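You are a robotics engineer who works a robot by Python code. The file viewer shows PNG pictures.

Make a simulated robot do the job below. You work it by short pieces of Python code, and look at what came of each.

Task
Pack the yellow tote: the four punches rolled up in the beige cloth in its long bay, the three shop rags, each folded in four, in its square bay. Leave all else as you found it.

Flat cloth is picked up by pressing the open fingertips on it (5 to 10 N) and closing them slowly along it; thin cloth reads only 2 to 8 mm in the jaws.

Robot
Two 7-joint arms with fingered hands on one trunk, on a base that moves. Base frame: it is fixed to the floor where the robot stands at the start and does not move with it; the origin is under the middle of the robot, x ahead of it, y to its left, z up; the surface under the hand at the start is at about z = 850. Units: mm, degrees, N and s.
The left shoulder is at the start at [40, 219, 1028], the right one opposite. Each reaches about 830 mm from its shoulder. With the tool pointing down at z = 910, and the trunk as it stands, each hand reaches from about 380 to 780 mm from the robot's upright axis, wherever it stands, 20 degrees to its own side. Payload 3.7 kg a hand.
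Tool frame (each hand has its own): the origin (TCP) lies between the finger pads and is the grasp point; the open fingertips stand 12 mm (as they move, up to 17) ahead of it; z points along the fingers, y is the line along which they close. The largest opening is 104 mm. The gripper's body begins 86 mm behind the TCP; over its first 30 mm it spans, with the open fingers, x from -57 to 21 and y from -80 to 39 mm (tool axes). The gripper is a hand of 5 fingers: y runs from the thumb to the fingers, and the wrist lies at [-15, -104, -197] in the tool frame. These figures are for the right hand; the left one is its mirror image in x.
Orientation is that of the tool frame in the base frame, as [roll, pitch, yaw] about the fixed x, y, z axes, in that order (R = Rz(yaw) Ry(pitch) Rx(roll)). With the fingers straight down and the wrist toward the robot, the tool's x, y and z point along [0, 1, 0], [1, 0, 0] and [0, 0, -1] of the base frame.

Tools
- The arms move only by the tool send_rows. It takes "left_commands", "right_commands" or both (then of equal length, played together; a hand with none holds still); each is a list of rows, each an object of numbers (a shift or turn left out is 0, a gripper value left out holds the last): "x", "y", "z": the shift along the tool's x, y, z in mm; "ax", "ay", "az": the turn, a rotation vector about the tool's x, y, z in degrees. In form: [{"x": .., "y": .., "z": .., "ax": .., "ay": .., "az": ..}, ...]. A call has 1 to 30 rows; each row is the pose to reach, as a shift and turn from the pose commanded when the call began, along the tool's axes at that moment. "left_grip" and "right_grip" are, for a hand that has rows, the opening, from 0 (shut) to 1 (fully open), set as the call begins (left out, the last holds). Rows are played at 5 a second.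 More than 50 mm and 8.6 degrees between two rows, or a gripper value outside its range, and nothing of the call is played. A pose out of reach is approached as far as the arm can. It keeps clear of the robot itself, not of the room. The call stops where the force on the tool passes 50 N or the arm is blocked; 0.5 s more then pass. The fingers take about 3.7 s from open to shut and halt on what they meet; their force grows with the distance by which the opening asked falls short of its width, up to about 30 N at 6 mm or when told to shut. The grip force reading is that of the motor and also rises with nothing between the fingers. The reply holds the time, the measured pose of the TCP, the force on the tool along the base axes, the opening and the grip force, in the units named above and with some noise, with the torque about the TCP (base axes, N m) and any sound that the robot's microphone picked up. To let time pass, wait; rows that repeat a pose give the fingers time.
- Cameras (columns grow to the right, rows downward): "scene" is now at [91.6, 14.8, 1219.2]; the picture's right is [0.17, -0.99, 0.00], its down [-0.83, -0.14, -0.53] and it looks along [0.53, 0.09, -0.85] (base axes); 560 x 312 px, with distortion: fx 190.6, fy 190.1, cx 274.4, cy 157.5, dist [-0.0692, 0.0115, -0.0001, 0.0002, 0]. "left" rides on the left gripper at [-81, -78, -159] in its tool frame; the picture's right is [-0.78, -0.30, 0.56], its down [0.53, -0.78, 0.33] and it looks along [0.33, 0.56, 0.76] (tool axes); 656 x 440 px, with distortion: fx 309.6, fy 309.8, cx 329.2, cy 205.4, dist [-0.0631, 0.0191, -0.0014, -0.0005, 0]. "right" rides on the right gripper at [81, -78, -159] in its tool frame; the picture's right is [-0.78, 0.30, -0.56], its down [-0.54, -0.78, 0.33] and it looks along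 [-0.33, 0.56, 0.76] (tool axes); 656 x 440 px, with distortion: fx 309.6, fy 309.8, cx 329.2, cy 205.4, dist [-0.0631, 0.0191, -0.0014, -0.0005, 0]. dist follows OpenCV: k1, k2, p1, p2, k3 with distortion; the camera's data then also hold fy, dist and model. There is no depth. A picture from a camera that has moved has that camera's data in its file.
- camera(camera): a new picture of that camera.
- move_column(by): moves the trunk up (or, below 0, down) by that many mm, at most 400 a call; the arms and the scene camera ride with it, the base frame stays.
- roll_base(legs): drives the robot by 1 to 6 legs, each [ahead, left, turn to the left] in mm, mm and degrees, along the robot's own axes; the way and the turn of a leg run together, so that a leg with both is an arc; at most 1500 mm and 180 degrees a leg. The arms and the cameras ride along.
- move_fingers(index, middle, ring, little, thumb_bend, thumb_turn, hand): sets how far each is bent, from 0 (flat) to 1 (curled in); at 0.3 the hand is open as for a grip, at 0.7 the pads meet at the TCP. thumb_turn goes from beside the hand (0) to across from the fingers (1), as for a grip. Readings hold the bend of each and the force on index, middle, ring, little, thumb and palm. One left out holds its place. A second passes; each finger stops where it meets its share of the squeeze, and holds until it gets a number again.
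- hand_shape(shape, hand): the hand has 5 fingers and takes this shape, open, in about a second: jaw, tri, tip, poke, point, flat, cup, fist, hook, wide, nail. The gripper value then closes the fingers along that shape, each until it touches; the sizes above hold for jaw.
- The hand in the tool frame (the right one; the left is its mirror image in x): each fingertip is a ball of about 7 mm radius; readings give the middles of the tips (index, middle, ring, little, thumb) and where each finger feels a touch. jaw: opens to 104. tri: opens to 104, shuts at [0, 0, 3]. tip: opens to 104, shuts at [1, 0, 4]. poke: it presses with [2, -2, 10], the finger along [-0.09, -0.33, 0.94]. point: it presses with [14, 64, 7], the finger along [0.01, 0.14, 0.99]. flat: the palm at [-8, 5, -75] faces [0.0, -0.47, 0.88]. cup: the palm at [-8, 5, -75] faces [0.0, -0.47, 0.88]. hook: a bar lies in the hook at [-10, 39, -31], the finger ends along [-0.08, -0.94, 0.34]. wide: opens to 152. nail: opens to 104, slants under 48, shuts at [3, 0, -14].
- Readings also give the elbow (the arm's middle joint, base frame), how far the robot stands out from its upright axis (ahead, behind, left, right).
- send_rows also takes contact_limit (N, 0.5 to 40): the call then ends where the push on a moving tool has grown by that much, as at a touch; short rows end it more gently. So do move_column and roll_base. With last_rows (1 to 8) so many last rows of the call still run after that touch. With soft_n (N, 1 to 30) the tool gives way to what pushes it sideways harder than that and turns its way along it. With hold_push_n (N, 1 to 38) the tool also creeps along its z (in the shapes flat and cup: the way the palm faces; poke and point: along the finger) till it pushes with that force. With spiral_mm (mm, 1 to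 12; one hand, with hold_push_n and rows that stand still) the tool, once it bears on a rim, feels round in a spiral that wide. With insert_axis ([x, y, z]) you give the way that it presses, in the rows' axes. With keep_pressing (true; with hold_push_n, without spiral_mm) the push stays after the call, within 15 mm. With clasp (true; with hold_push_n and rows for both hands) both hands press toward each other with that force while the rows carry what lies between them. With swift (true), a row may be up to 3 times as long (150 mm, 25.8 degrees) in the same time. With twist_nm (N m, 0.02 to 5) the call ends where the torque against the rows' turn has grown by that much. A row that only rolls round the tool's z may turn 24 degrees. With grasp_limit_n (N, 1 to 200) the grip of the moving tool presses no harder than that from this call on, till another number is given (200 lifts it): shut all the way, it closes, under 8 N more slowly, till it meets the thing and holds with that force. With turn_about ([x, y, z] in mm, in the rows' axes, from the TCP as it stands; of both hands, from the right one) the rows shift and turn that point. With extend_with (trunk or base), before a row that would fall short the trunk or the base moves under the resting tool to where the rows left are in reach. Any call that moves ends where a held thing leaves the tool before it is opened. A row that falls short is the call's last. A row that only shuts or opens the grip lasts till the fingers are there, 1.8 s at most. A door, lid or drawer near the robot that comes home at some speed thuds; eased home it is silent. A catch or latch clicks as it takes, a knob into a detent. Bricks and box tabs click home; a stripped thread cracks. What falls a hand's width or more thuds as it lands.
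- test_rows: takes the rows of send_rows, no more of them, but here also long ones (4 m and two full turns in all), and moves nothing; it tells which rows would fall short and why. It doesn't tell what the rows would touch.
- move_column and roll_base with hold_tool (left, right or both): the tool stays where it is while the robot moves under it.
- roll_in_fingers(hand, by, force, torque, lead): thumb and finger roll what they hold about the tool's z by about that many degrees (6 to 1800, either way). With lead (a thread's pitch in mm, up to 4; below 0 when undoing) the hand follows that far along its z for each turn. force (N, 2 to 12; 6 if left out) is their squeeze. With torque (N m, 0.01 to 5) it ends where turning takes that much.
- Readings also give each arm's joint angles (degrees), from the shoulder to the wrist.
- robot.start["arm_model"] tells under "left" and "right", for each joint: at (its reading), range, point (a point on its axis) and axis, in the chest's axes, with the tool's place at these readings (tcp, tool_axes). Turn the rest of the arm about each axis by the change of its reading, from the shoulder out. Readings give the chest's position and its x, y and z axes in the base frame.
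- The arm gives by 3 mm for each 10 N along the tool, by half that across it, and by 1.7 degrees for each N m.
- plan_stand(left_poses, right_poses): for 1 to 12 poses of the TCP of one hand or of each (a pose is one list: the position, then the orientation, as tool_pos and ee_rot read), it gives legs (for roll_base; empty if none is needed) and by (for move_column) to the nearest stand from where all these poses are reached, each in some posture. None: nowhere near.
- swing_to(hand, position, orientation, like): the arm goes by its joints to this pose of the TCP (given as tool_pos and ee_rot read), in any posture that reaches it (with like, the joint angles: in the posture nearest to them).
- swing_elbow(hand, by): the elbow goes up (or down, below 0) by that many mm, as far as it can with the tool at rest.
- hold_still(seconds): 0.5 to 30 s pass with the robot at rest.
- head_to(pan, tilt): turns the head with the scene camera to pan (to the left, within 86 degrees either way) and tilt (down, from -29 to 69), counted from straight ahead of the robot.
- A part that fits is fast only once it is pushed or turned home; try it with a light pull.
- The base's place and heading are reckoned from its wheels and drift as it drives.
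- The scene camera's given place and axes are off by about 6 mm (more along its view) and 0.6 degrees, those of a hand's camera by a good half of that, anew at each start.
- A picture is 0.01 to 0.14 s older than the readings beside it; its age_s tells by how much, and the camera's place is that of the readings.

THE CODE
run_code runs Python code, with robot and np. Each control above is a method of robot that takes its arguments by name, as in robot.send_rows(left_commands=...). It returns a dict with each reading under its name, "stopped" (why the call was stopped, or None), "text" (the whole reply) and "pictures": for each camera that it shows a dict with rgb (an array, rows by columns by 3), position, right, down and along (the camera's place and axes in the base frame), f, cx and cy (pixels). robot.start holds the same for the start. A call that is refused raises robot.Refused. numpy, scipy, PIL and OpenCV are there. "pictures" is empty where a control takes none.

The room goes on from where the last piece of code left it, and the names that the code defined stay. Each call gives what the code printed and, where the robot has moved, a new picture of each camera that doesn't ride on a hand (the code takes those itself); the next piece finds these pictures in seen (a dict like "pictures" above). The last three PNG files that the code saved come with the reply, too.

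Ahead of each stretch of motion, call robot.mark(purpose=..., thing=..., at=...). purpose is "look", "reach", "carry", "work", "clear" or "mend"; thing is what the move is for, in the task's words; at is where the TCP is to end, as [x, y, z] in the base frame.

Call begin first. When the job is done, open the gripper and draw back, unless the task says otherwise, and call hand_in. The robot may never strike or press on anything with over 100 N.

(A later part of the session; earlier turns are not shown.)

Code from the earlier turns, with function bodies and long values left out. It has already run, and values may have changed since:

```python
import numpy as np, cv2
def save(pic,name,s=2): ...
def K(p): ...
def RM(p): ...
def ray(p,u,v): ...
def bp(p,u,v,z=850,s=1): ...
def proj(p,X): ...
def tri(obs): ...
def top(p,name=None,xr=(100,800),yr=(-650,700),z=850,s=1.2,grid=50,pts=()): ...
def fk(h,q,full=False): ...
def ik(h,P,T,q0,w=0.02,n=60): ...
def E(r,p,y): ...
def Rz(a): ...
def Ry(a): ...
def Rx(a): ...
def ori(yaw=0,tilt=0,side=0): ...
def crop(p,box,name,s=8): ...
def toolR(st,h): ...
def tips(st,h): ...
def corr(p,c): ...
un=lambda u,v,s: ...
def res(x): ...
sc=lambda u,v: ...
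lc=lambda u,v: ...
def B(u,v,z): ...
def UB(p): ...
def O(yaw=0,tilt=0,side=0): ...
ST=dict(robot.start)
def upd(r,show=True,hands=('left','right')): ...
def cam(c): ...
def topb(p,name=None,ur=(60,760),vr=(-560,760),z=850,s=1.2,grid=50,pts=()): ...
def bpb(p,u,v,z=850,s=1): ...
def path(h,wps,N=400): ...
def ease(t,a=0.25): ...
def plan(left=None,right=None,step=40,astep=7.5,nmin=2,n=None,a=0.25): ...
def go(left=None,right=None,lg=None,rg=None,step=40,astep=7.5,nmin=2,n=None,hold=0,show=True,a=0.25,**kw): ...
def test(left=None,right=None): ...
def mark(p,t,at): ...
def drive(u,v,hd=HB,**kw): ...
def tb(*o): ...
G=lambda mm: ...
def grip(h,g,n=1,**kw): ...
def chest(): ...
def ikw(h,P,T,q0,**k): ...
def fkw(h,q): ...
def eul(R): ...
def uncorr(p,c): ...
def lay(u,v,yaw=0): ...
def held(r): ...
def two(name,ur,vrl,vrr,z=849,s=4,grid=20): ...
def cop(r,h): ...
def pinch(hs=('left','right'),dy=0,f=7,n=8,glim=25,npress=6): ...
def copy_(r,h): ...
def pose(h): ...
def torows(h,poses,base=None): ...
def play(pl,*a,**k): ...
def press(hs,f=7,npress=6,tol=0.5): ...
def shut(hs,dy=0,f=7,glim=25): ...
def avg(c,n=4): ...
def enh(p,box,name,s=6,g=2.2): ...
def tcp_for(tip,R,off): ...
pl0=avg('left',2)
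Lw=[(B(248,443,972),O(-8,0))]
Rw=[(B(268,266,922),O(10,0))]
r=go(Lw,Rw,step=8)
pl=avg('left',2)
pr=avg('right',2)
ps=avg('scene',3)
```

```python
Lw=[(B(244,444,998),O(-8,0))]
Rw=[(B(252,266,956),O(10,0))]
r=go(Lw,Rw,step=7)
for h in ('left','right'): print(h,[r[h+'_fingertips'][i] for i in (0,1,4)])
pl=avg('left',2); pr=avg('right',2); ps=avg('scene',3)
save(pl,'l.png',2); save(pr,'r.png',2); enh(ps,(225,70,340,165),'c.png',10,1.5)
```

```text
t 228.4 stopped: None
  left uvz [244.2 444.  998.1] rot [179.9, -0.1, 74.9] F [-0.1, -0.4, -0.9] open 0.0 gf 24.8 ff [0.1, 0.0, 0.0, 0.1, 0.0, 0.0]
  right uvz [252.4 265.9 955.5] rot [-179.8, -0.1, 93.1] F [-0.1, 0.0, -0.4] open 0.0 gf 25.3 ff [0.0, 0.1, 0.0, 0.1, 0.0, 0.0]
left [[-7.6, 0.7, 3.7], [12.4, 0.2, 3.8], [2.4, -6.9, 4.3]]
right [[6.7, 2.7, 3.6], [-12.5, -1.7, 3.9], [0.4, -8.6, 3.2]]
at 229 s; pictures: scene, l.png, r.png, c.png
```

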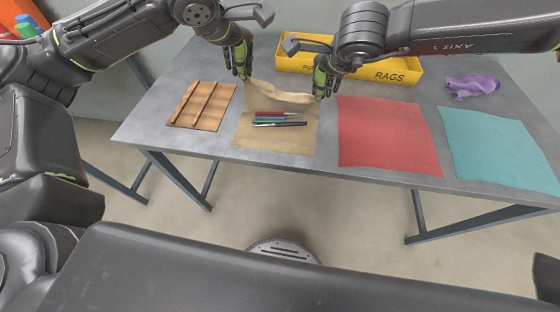

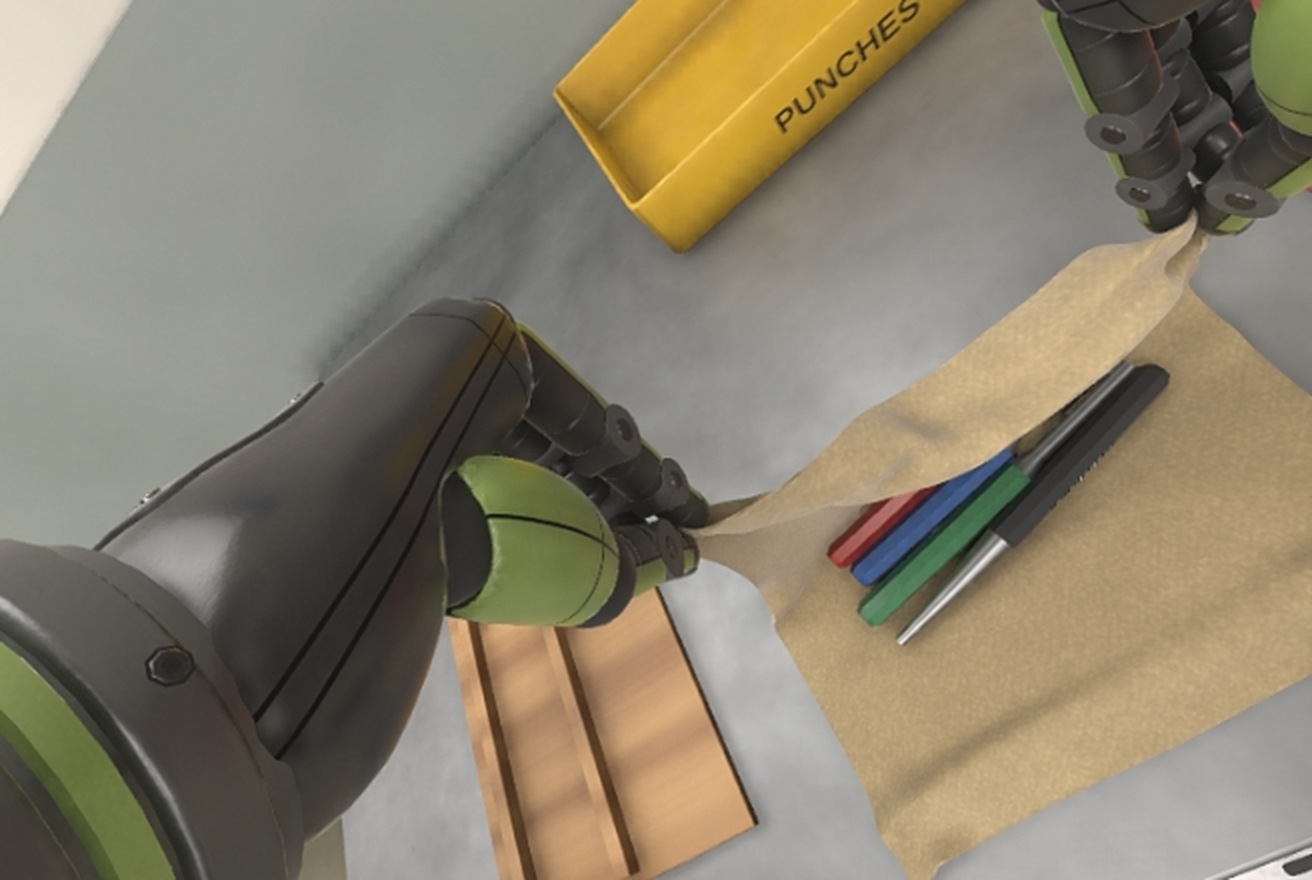

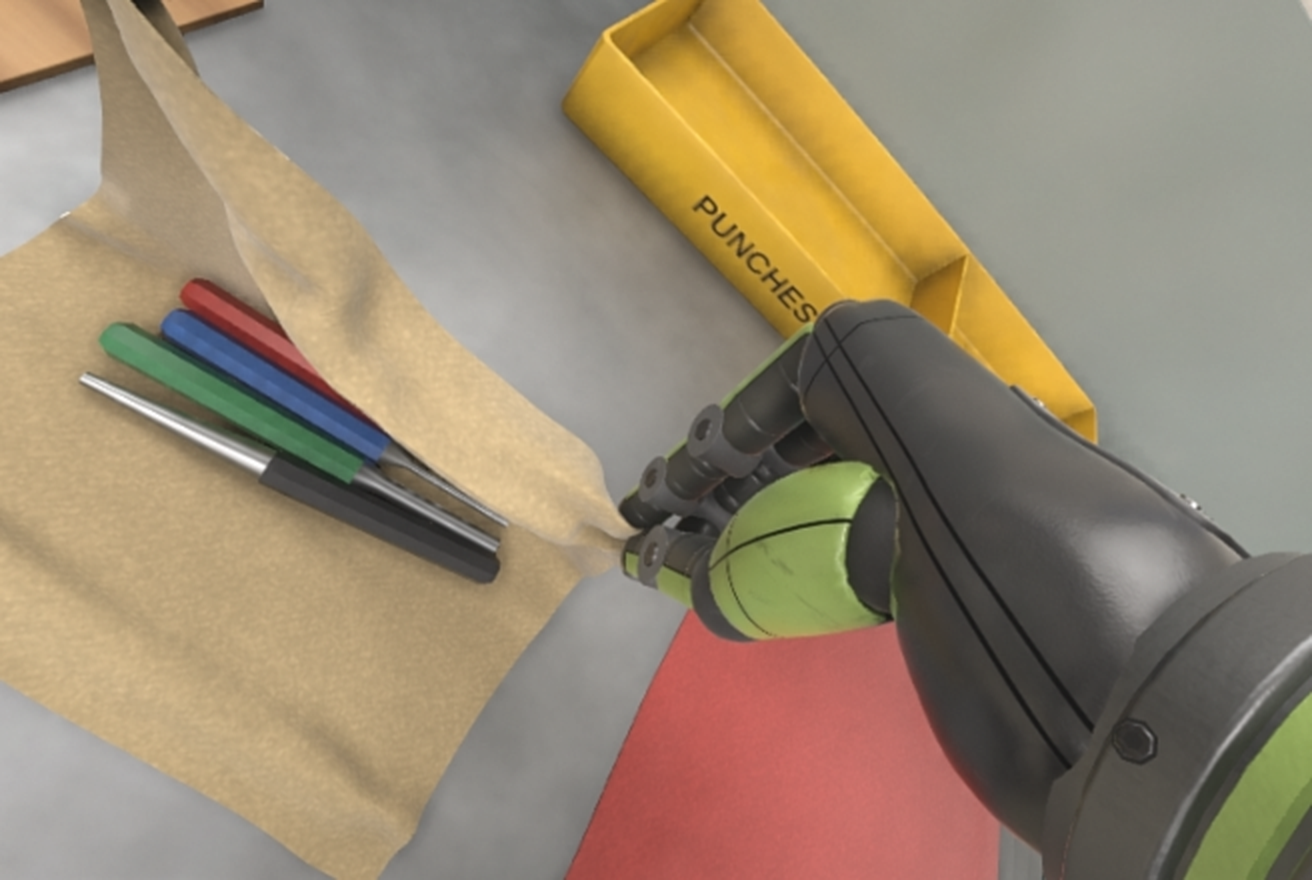

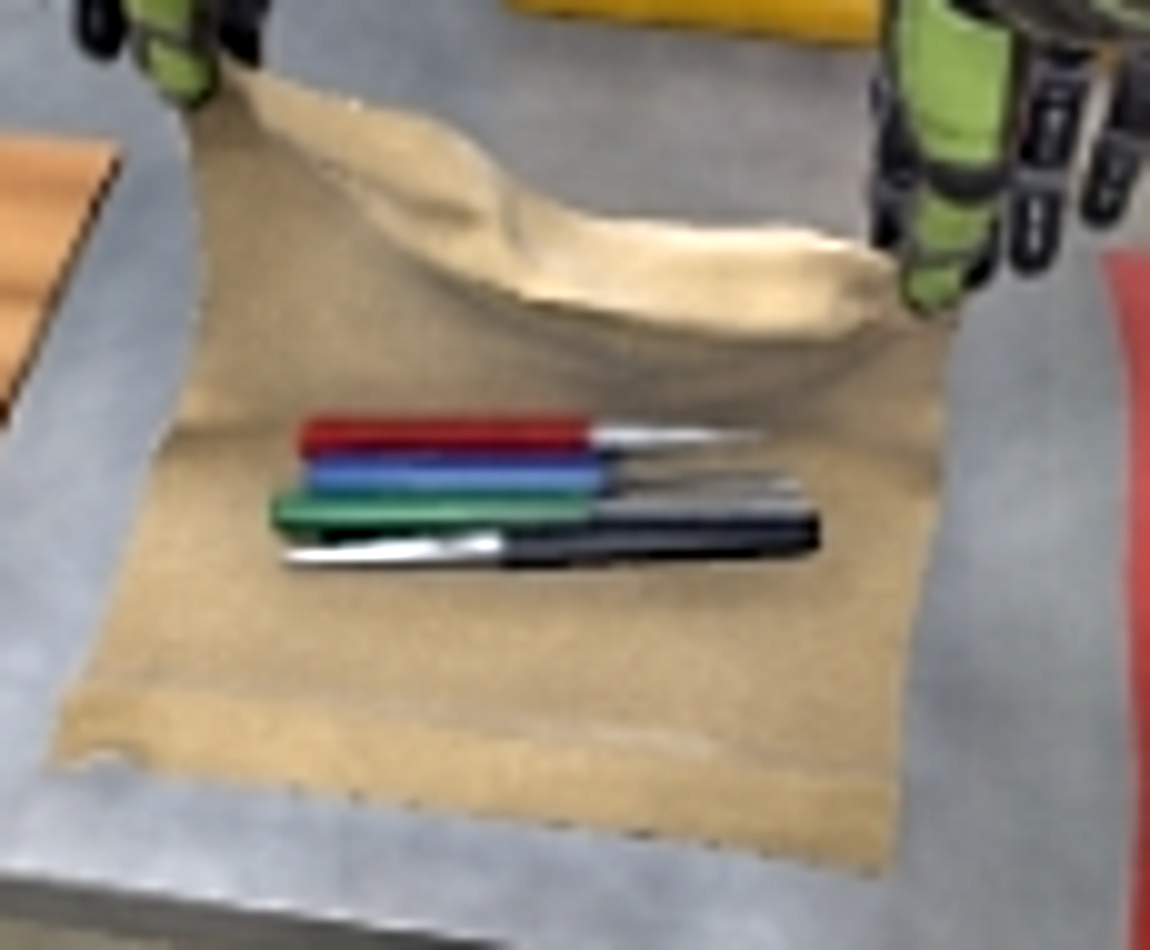

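```python
Lw=[(B(240,445,1000),O(-8,0))]
Rw=[(B(232,265,980),O(10,0))]
r=go(Lw,Rw,step=5)
for h in ('left','right'): print(h,[r[h+'_fingertips'][i] for i in (0,1,4)])
pl=avg('left',2); pr=avg('right',2); ps=avg('scene',3)
save(pr,'r.png',2); enh(ps,(225,70,340,165),'c.png',10,1.5)
topb(pl,'t.png',ur=(100,320),vr=(220,500),z=855,s=4,grid=20)
```

```text
t 230.6 stopped: None
  left uvz [239.9 445.  999.7] rot [180.0, 0.0, 75.5] F [0.0, -0.3, -0.5] open 0.0 gf 24.8 ff [0.0, 0.1, 0.1, 0.1, 0.1, 0.0]
  right uvz [231.8 264.5 980.4] rot [-179.9, -0.2, 93.6] F [0.1, 0.4, -0.8] open 0.0 gf 25.1 ff [0.1, 0.0, 0.0, 0.0, 0.0, 0.0]
left [[-7.6, 0.7, 3.7], [12.4, 0.2, 3.8], [2.4, -6.9, 4.3]]
right [[6.7, 2.7, 3.6], [-12.5, -1.7, 3.9], [0.4, -8.6, 3.2]]
at 235 s; pictures: scene, r.png, c.png, t.png
```

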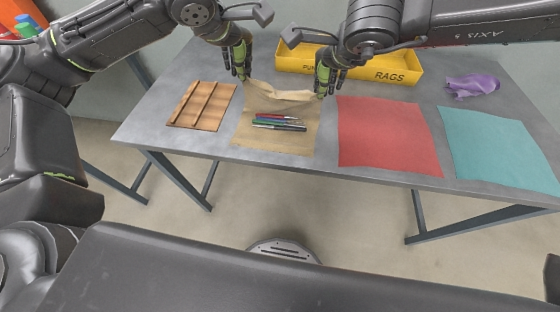

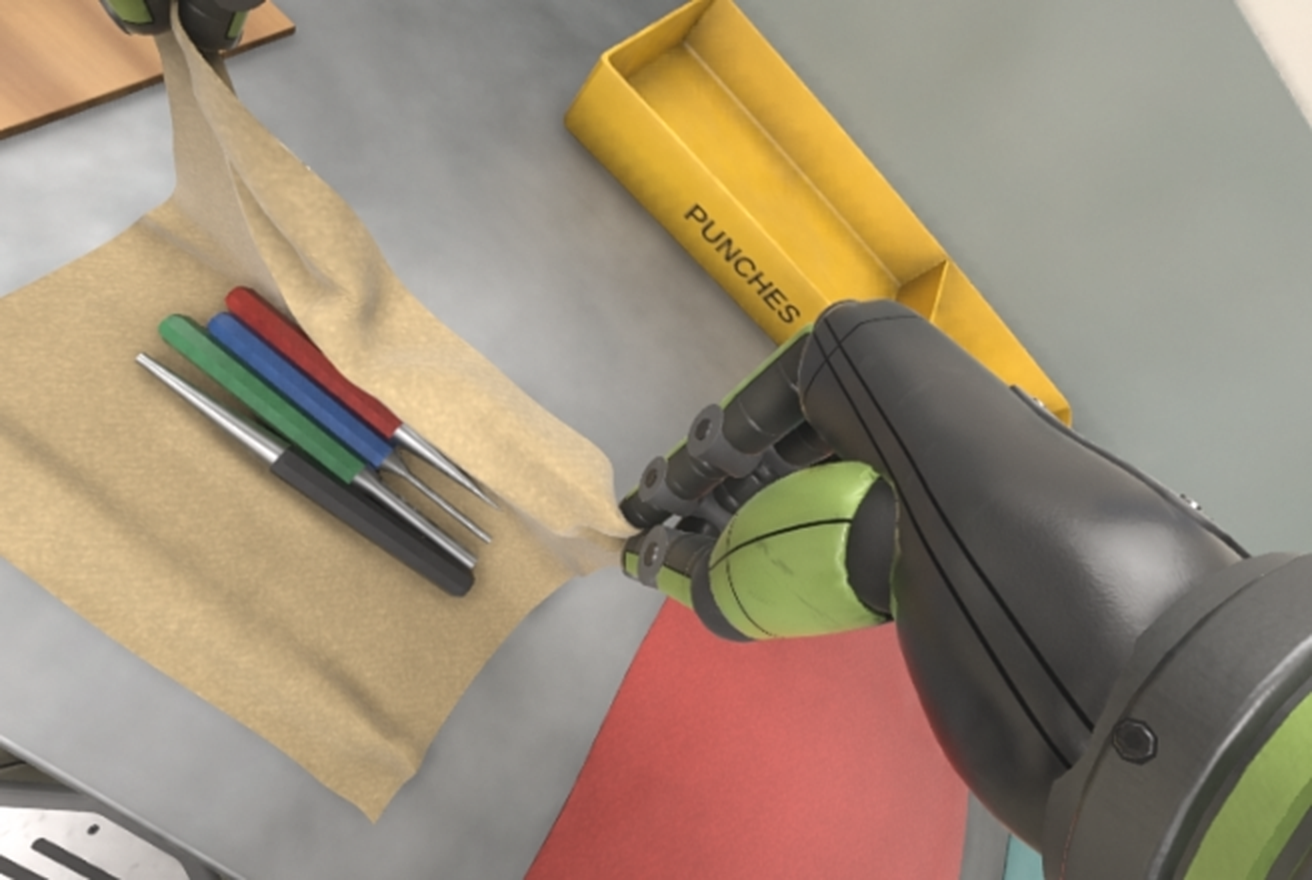

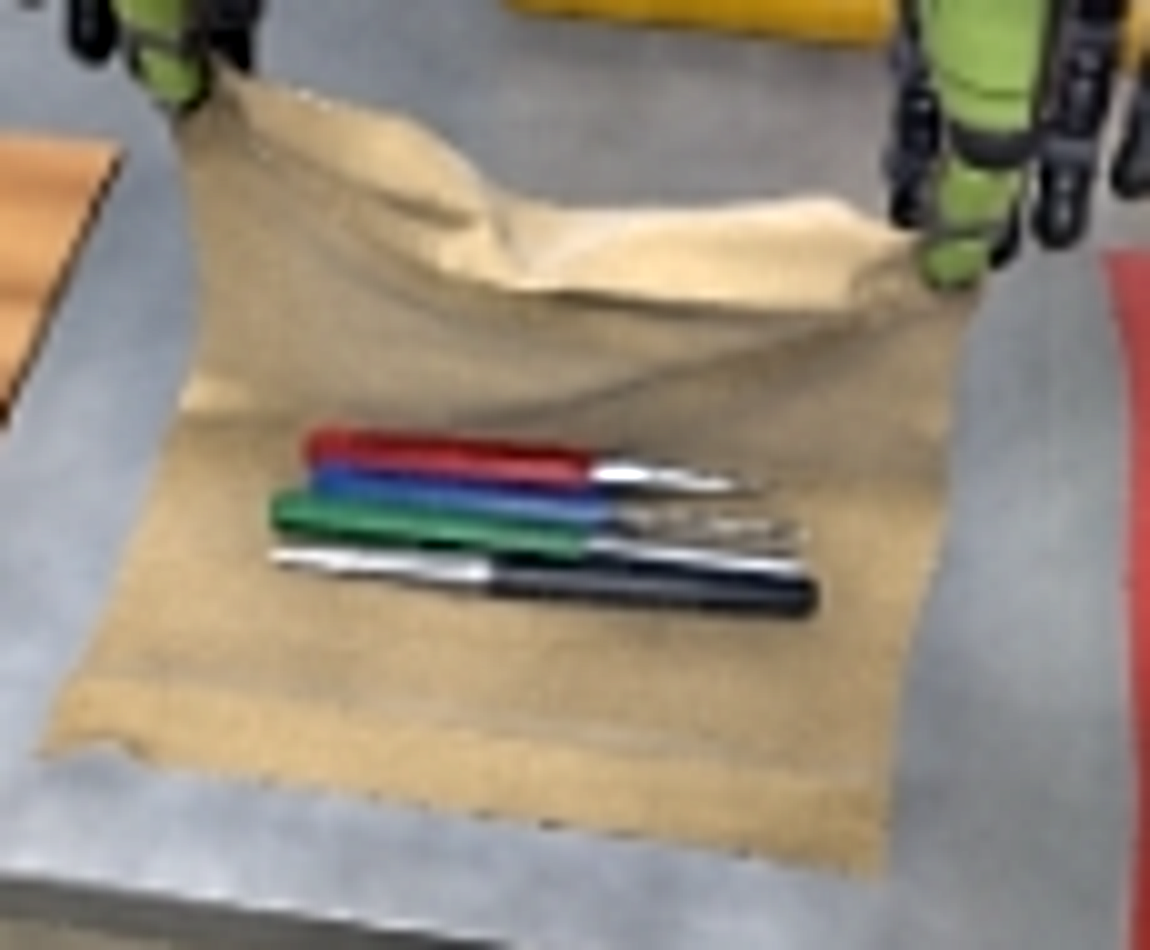

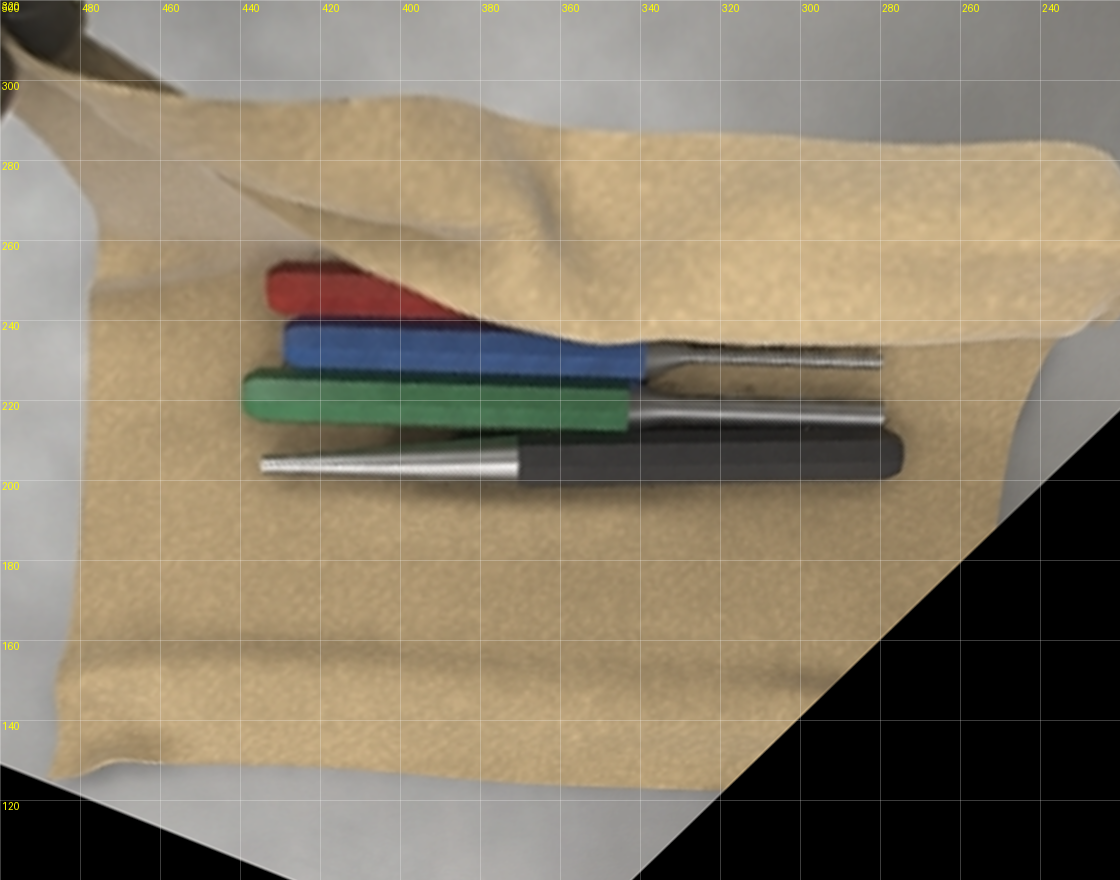

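```python
mark('work','far flap of the beige cloth',B(400,448,866))
Lw=[(B(328,447,942),O(-9,0)),(B(400,448,866),O(-10,0))]
Rw=[(B(314,263,931),O(10,0)),(B(383,262,866),O(10,0))]
r=go(Lw,Rw,step=20)
for h in ('left','right'): print(h,[r[h+'_fingertips'][i] for i in (0,1,4)])
pl=avg('left',2); pr=avg('right',2); ps=avg('scene',3)
save(pl,'l.png',2); save(pr,'r.png',2); enh(ps,(225,70,340,165),'c.png',10,1.5)
```

```text
t 238.2 stopped: None
  left uvz [399.7 447.5 866.9] rot [179.9, 0.4, 73.4] F [-0.6, -0.2, -0.3] open 0.0 gf 25.2 ff [0.1, 0.0, 0.0, 0.1, 0.0, 0.1]
  right uvz [383.5 261.6 866.8] rot [179.7, 0.0, 93.2] F [-0.8, -0.1, 0.0] open 0.0 gf 25.1 ff [0.0, 0.0, 0.1, 0.0, 0.1, 0.0]
left [[-7.6, 0.7, 3.7], [12.4, 0.2, 3.8], [2.8, -5.9, 4.3]]
right [[6.7, 2.7, 3.6], [-12.5, -1.7, 3.9], [0.4, -8.6, 3.2]]
at 238 s; pictures: scene, l.png, r.png, c.png
```

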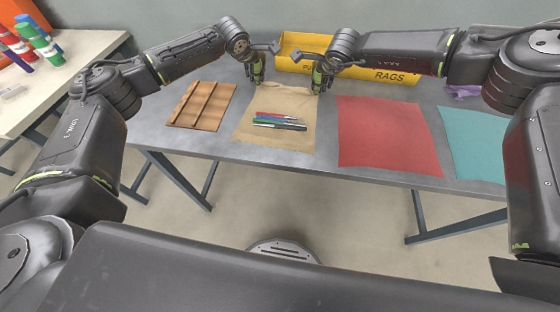

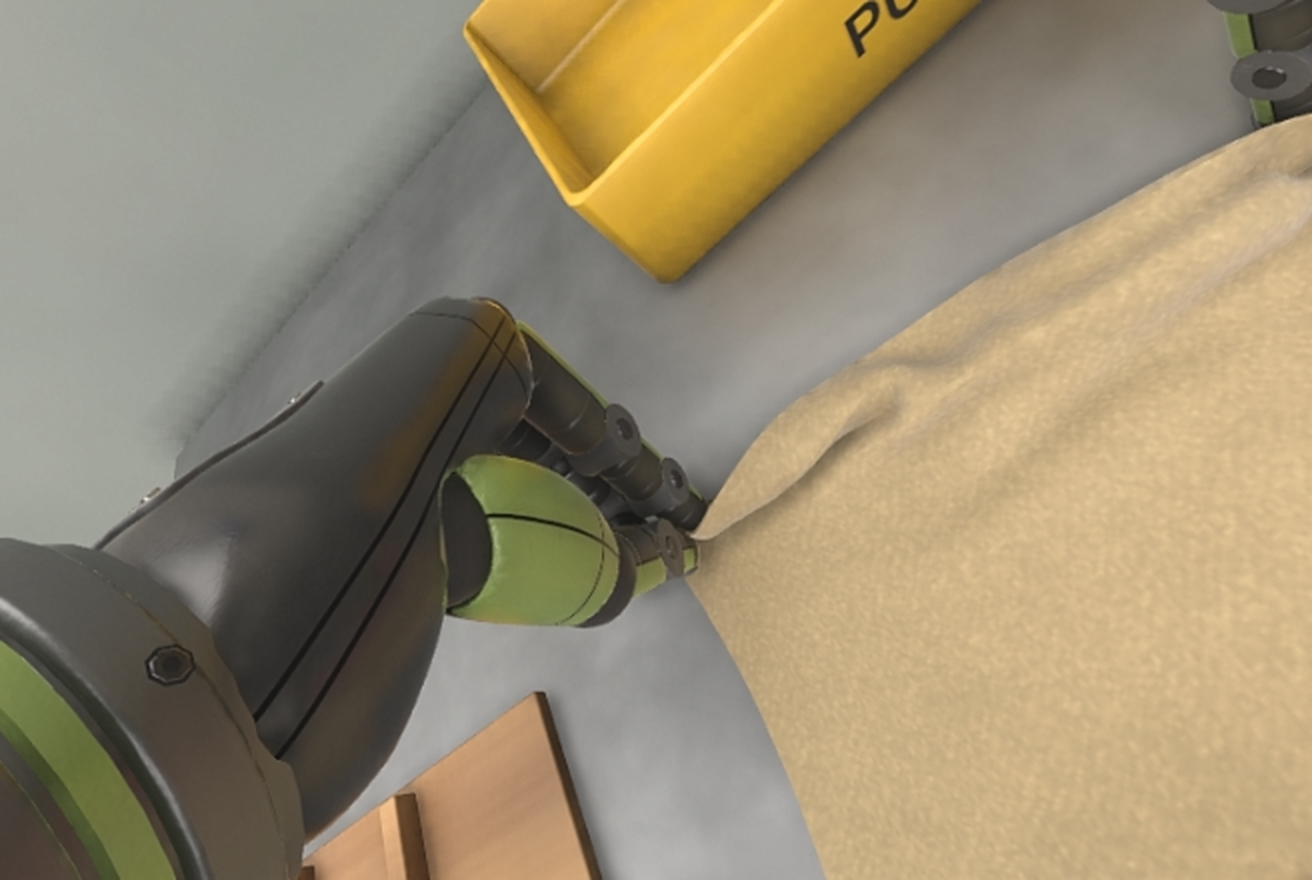

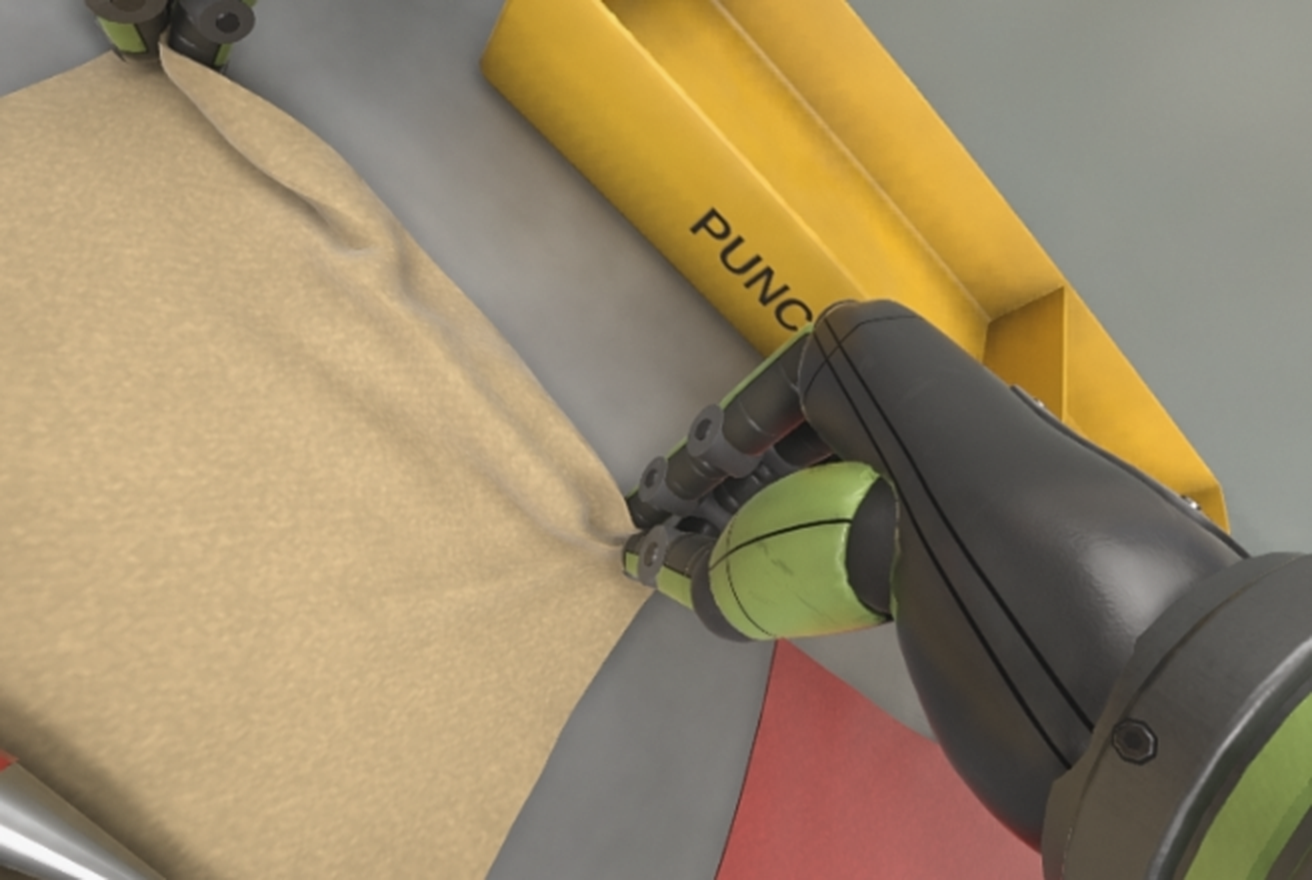

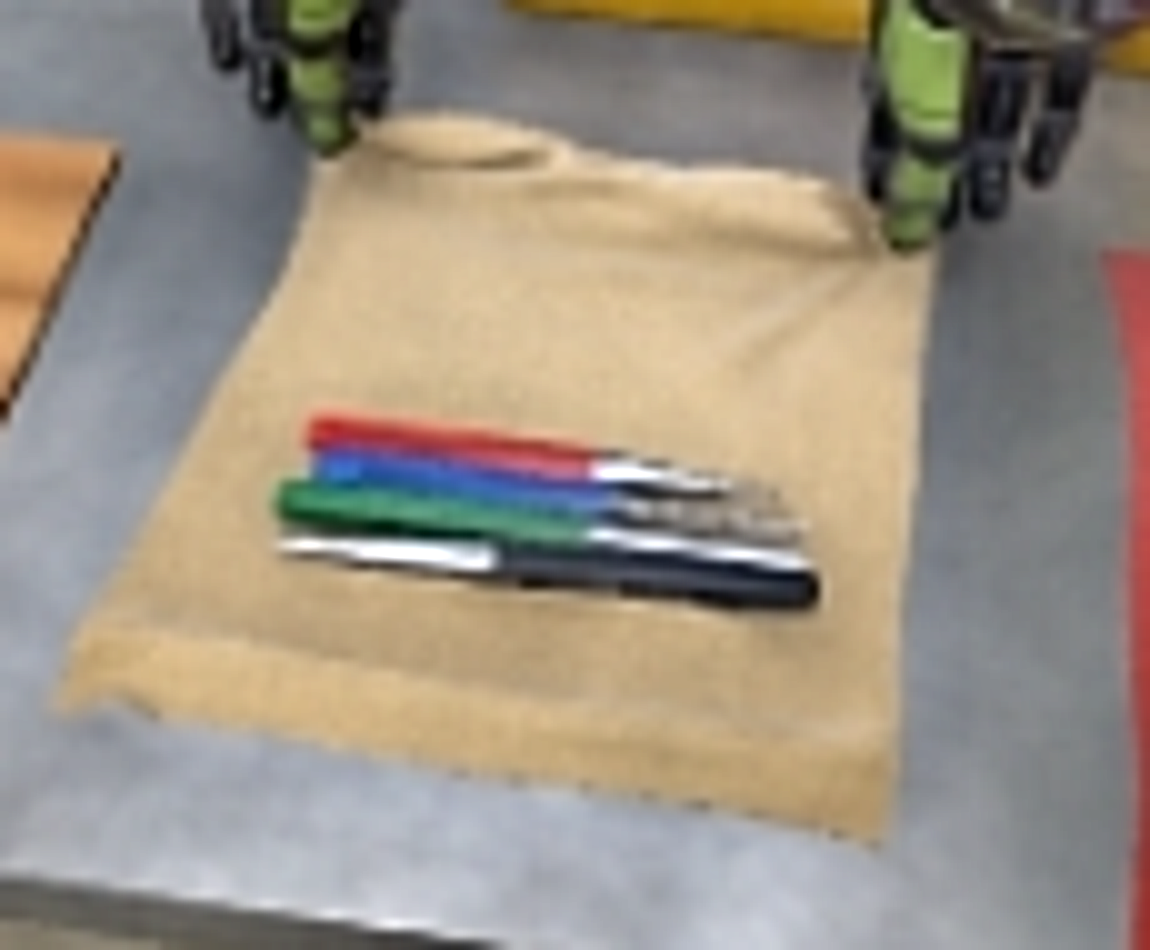

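```python
mark('clear','far flap of the beige cloth',B(418,455,862))
r=go([(B(400,456,861.5),O(-8,0))],[(B(384,260,862.5),O(8,0))],step=5,contact_limit=4)
rows=[{'y':min(18,2.6*(i+1))} for i in range(8)]
r=upd(robot.send_rows(left_commands=rows,right_commands=rows,left_grip=G(38),right_grip=G(38),hold_push_n=2.5))
pl=avg('left',2); pr=avg('right',2); ps=avg('scene',3)
save(pl,'l.png',2); save(pr,'r.png',2); enh(ps,(225,70,340,165),'c.png',10,1.5)
```

```text
t 239.1 stopped: None
  left uvz [400.6 455.2 862.4] rot [179.9, -0.3, 75.1] F [-1.1, -1.2, 0.8] open 0.0 gf 24.7 ff [0.0, 0.1, 0.0, 0.0, 0.1, 0.0]
  right uvz [384.  260.5 862.9] rot [179.9, 0.0, 91.3] F [-0.6, 0.6, 0.6] open 0.0 gf 25.0 ff [0.0, 0.0, 0.0, 0.0, 0.0, 0.1]
t 241.3 stopped: None
  left uvz [418.2 454.1 859.4] rot [179.9, -0.4, 75.1] F [-0.8, -0.2, 3.7] open 38.9 gf 0.0 ff [0.0, 0.1, 0.0, 0.0, 0.0, 0.0]
  right uvz [401.9 262.8 859.3] rot [179.9, 0.0, 91.4] F [-0.6, -0.2, 1.2] open 38.9 gf 0.1 ff [0.1, 0.0, 0.0, 0.1, 0.0, 0.0]
at 241 s; pictures: scene, l.png, r.png, c.png
```

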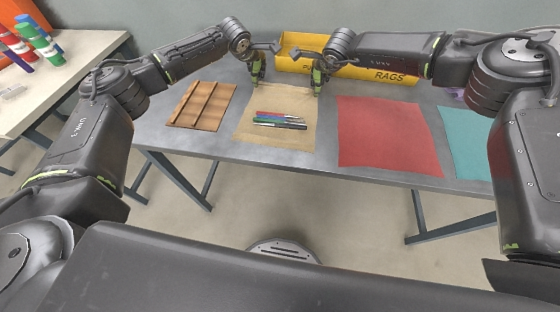

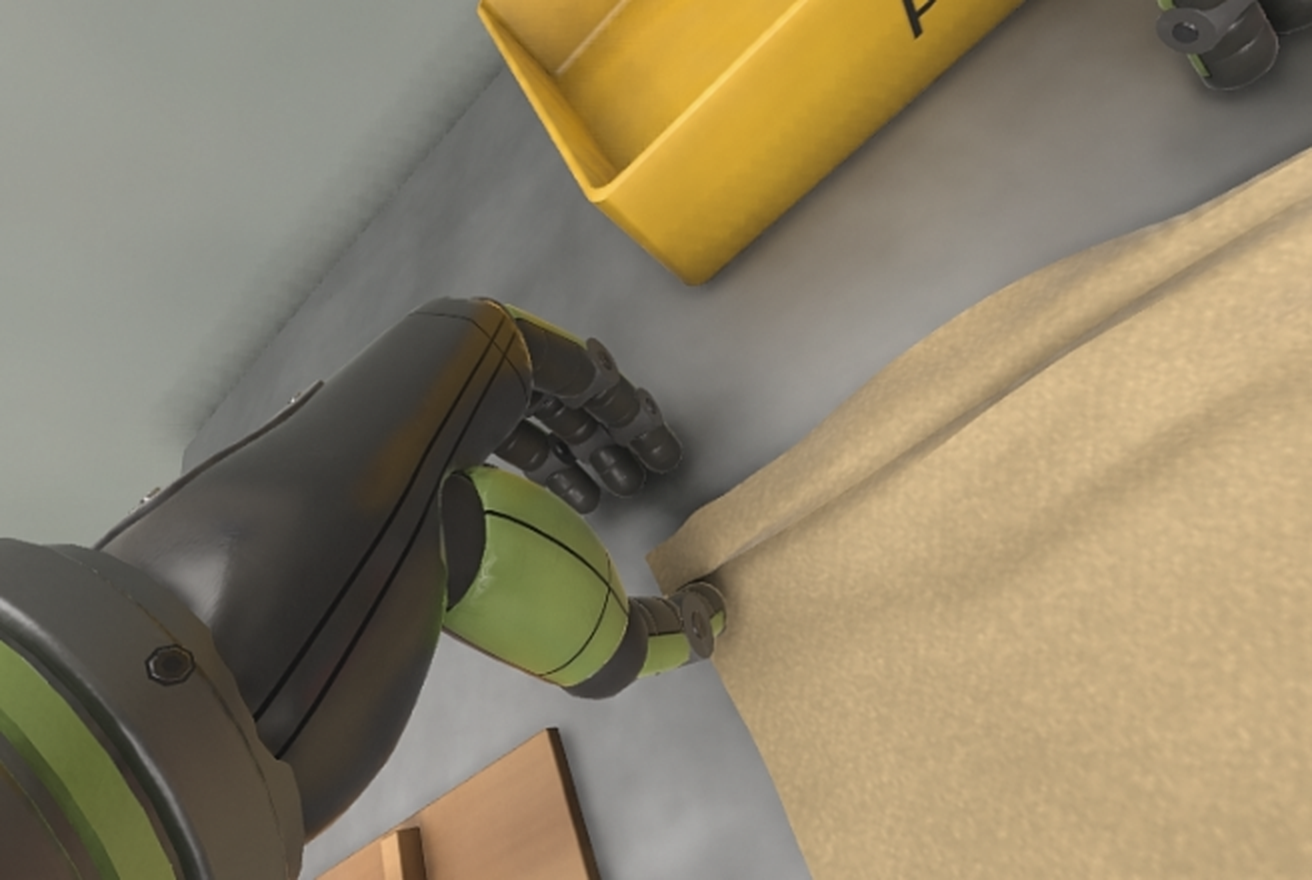

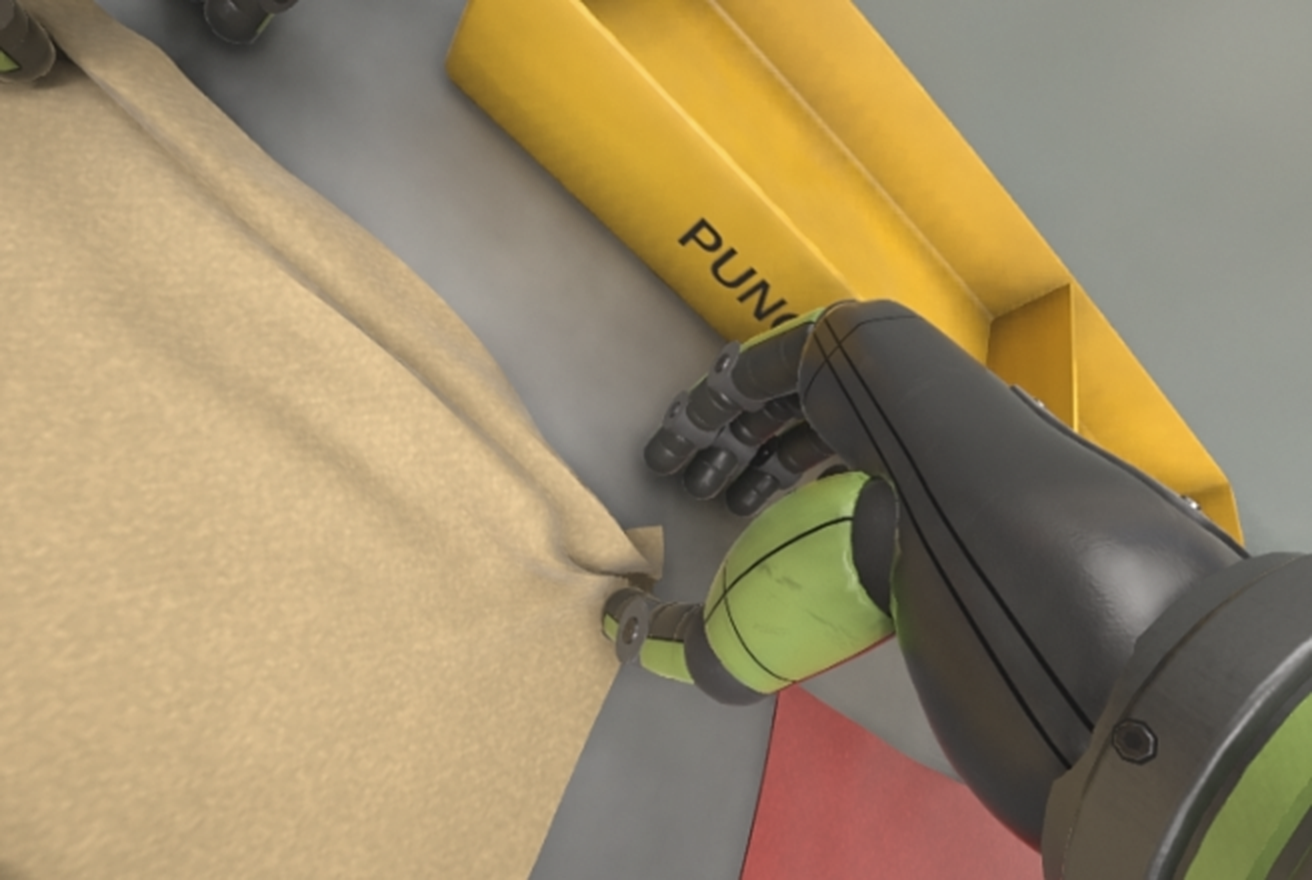

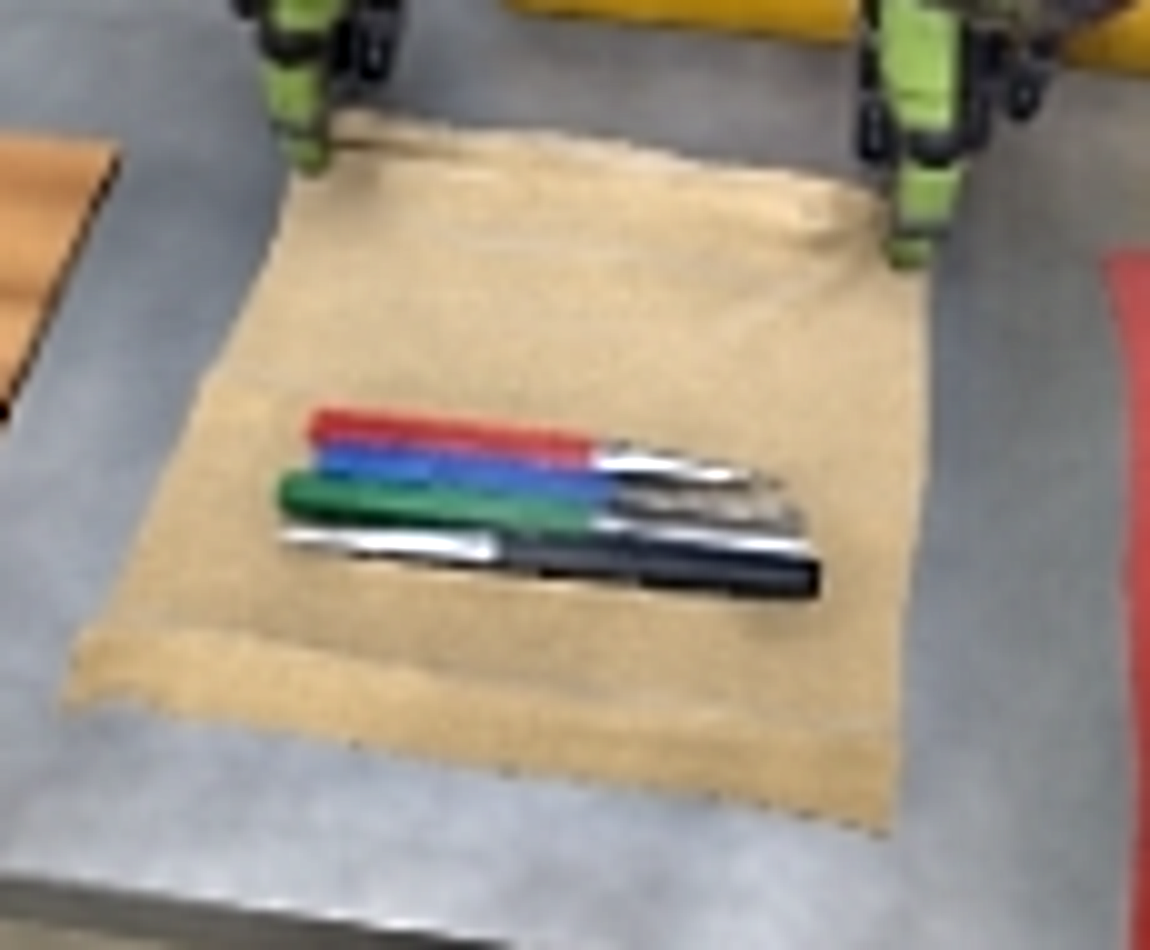

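```python
topb(ps,'t.png',ur=(100,450),vr=(220,520),z=850,s=3,grid=20)
print(ST['left_joint angles'],ST['right_joint angles'])
for yw in (90,75):
    Lw=[(B(405,455,892),O(-14,0)),(B(280,455,915),O(-yw*.6,0)),(B(150,452,885),O(-yw,0))]
    Rw=[(B(390,262,892),O(14,0)),(B(275,268,915),O(yw*.6,0)),(B(148,278,885),O(yw,0))]
    test(Lw,Rw)
```

```text
[81.1, 30.7, -81.8, 70.6, 59.7, -60.1, 37.2] [100.5, 10.3, -117.9, 66.5, -102.7, 46.6, -120.3]
right hand would fall short: row 7, 8, 9, 10, 11 (row 7: joint 7 at its end (1 is at the shoulder); short by 25.0 mm and 8.0 degrees; another posture of the arm reaches the last pose; with extend_with the robot looks for a place from which the rows are in reach)
left fingertips at the last pose, as now bent (base frame): [[192.0, 406.0, 879.0], [209.0, 404.0, 879.0], [225.0, 401.0, 883.0], [241.0, 398.0, 895.0], [204.0, 457.0, 880.0]]
right fingertips at the last pose, as now bent (base frame): [[177.0, 286.0, 880.0], [194.0, 284.0, 880.0], [210.0, 283.0, 884.0], [226.0, 282.0, 896.0], [176.0, 232.0, 881.0]]
right hand would fall short: row 8, 9 (row 8: joint 7 at its end (1 is at the shoulder); short by 12.0 mm and 3.0 degrees; another posture of the arm reaches the last pose; with extend_with the robot looks for a place from which the rows are in reach)
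left fingertips at the last pose, as now bent (base frame): [[199.0, 404.0, 879.0], [216.0, 407.0, 879.0], [232.0, 408.0, 883.0], [248.0, 409.0, 895.0], [197.0, 457.0, 880.0]]
right fingertips at the last pose, as now bent (base frame): [[184.0, 286.0, 880.0], [200.0, 279.0, 880.0], [215.0, 274.0, 884.0], [230.0, 269.0, 896.0], [170.0, 234.0, 881.0]]
at 241 s; pictures: scene, t.png
```

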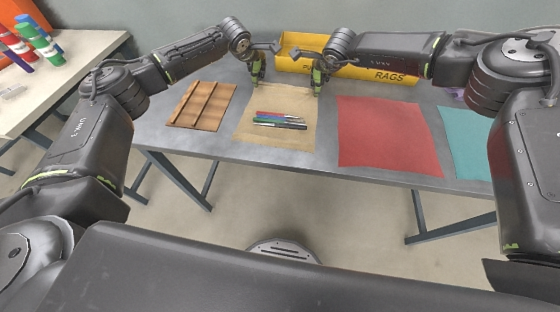

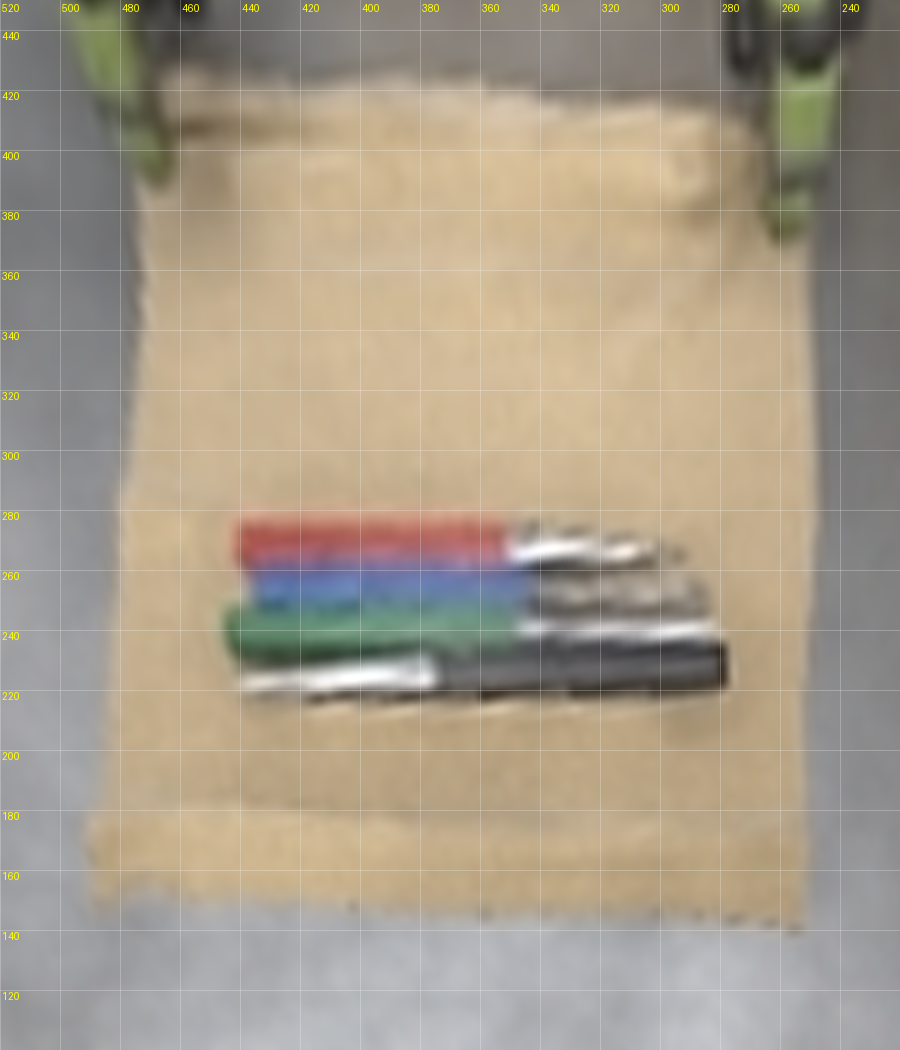

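```python
def fam(h,P,T,seeds):
    out=[]
    for q0 in seeds:
        q,e=ikw(h,P,T,np.array(q0,float))[:2]
        p,R,pts=fkw(h,q); out.append((np.round(q),np.round(e,1),UB(pts[3])))
        print(np.round(q),np.round(e,1),'elbow',UB(pts[3]))
    return out
seeds=[[100,10,-118,100,-100,50,-160],[80,30,-80,100,-60,60,-120],[60,30,-60,100,-50,70,-110],[90,20,-90,110,-80,70,-140],[50,20,-60,110,-70,90,-110]]
for yw in (90,75,60):
    print(yw); fam('right',B(152,282,862),O(yw,0),seeds)
print('now'); fam('right',B(402,263,880),O(8,0),[[100,10,-118,66,-102,46,-120],[80,30,-80,70,-60,60,-60],[70,20,-80,70,-70,60,-70]])
print(UB(ST['right_elbow']),UB(ST['left_elbow']))
```

```text
90
[ 126.   16. -144.  119.  -92.    1. -169.] 36.9 elbow [  50.8   -6.8 1267. ]
[ 124.   17. -144.  113. -161.  -11. -102.] 27.7 elbow [  56.2  -12.9 1255.3]
[ 124.   17. -144.  113. -161.  -11. -102.] 27.7 elbow [  56.2  -12.9 1255.3]
[ 126.   16. -144.  119.  -92.    1. -169.] 36.9 elbow [  50.8   -6.8 1267. ]
[ 126.   16. -144.  119.  -92.    1. -169.] 36.9 elbow [  50.8   -6.8 1267. ]
75
[ 112.   29. -124.  116.  -90.   25. -169.] 6.1 elbow [  60.3  -70.5 1195.3]
[ 112.   29. -124.  116.  -90.   25. -169.] 6.1 elbow [  60.3  -70.5 1195.3]
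[ 112.   29. -124.  116.  -90.   25. -169.] 6.1 elbow [  60.3  -70.5 1195.3]
[ 112.   29. -124.  116.  -90.   25. -169.] 6.1 elbow [  60.3  -70.5 1195.3]
[ 112.   29. -124.  116.  -90.   25. -169.] 6.1 elbow [  60.3  -70.5 1195.3]
60
[ 104.   33. -113.  120. -111.   38. -143.] 0.0 elbow [  61.7  -88.9 1154.3]
[  85.   37.  -92.  120. -113.   54. -151.] 0.0 elbow [  56.9 -103.9 1071.6]
[  68.   35.  -73.  120. -117.   67. -158.] 0.1 elbow [  45.8  -96.1 1002.3]
[  87.   37.  -94.  120. -113.   53. -151.] 0.0 elbow [  57.9 -103.5 1080.4]
[  58.   31.  -61.  120. -120.   76. -163.] 0.2 elbow [ 34.6 -79.9 957. ]
now
[ 102.   10. -117.   66. -100.   48. -122.] 0.0 elbow [ 103.3   31.1 1156.1]
[  95.   13. -104.   66. -110.   56. -125.] 0.0 elbow [ 105.9   18.6 1122.1]
[  93.   13. -100.   66. -113.   58. -126.] 0.0 elbow [ 106.2   16.5 1112.1]
[ 101.8   32.2 1146. ] [  76.3  654.5 1057. ]
at 241 s; pictures: none, as the robot has not moved
```

```python
mark('reach','near corners of the beige cloth',B(158,455,885))
Lw=[(B(412,455,886),O(-11,0)),(B(290,456,915),O(-40,0)),(B(158,455,884),O(-68,0))]
Rw=[(B(396,263,886),O(11,0)),(B(285,268,915),O(36,0)),(B(158,280,884),O(62,0))]
t=test(Lw,Rw)
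if 'short' not in t['text']:
    r=go(Lw,Rw,lg=G(34),rg=G(34),step=32)
    pl,pr=two('t.png',(110,290),(400,520),(220,340),z=850,s=5,grid=20)
    save(pl,'l.png',2); save(pr,'r.png',2)
    print(ST['left_joint angles'],ST['right_joint angles'])
```

```text
every row is in reach
left fingertips at the last pose, as now bent (base frame): [[211.0, 406.0, 878.0], [227.0, 411.0, 878.0], [243.0, 414.0, 882.0], [259.0, 417.0, 894.0], [203.0, 459.0, 879.0]]
right fingertips at the last pose, as now bent (base frame): [[200.0, 285.0, 879.0], [214.0, 275.0, 879.0], [227.0, 267.0, 883.0], [241.0, 258.0, 895.0], [174.0, 238.0, 880.0]]
t 244.5 stopped: None
  left uvz [157.4 454.8 881.7] rot [179.6, 0.1, 15.7] F [-0.1, -0.1, -0.3] open 32.8 gf 0.1 ff [0.0, 0.0, 0.1, 0.0, 0.0, 0.0]
  right uvz [158.  280.3 883.8] rot [-179.7, -0.1, 145.2] F [-0.2, -0.4, 0.3] open 32.8 gf 0.1 ff [0.0, 0.0, 0.1, 0.0, 0.1, 0.1]
[73.4, 64.1, -74.1, 120.5, 92.7, -57.9, -14.0] [107.9, 33.6, -113.8, 118.3, -100.8, 37.1, -150.9]
at 245 s; pictures: scene, t.png, l.png, r.png
```

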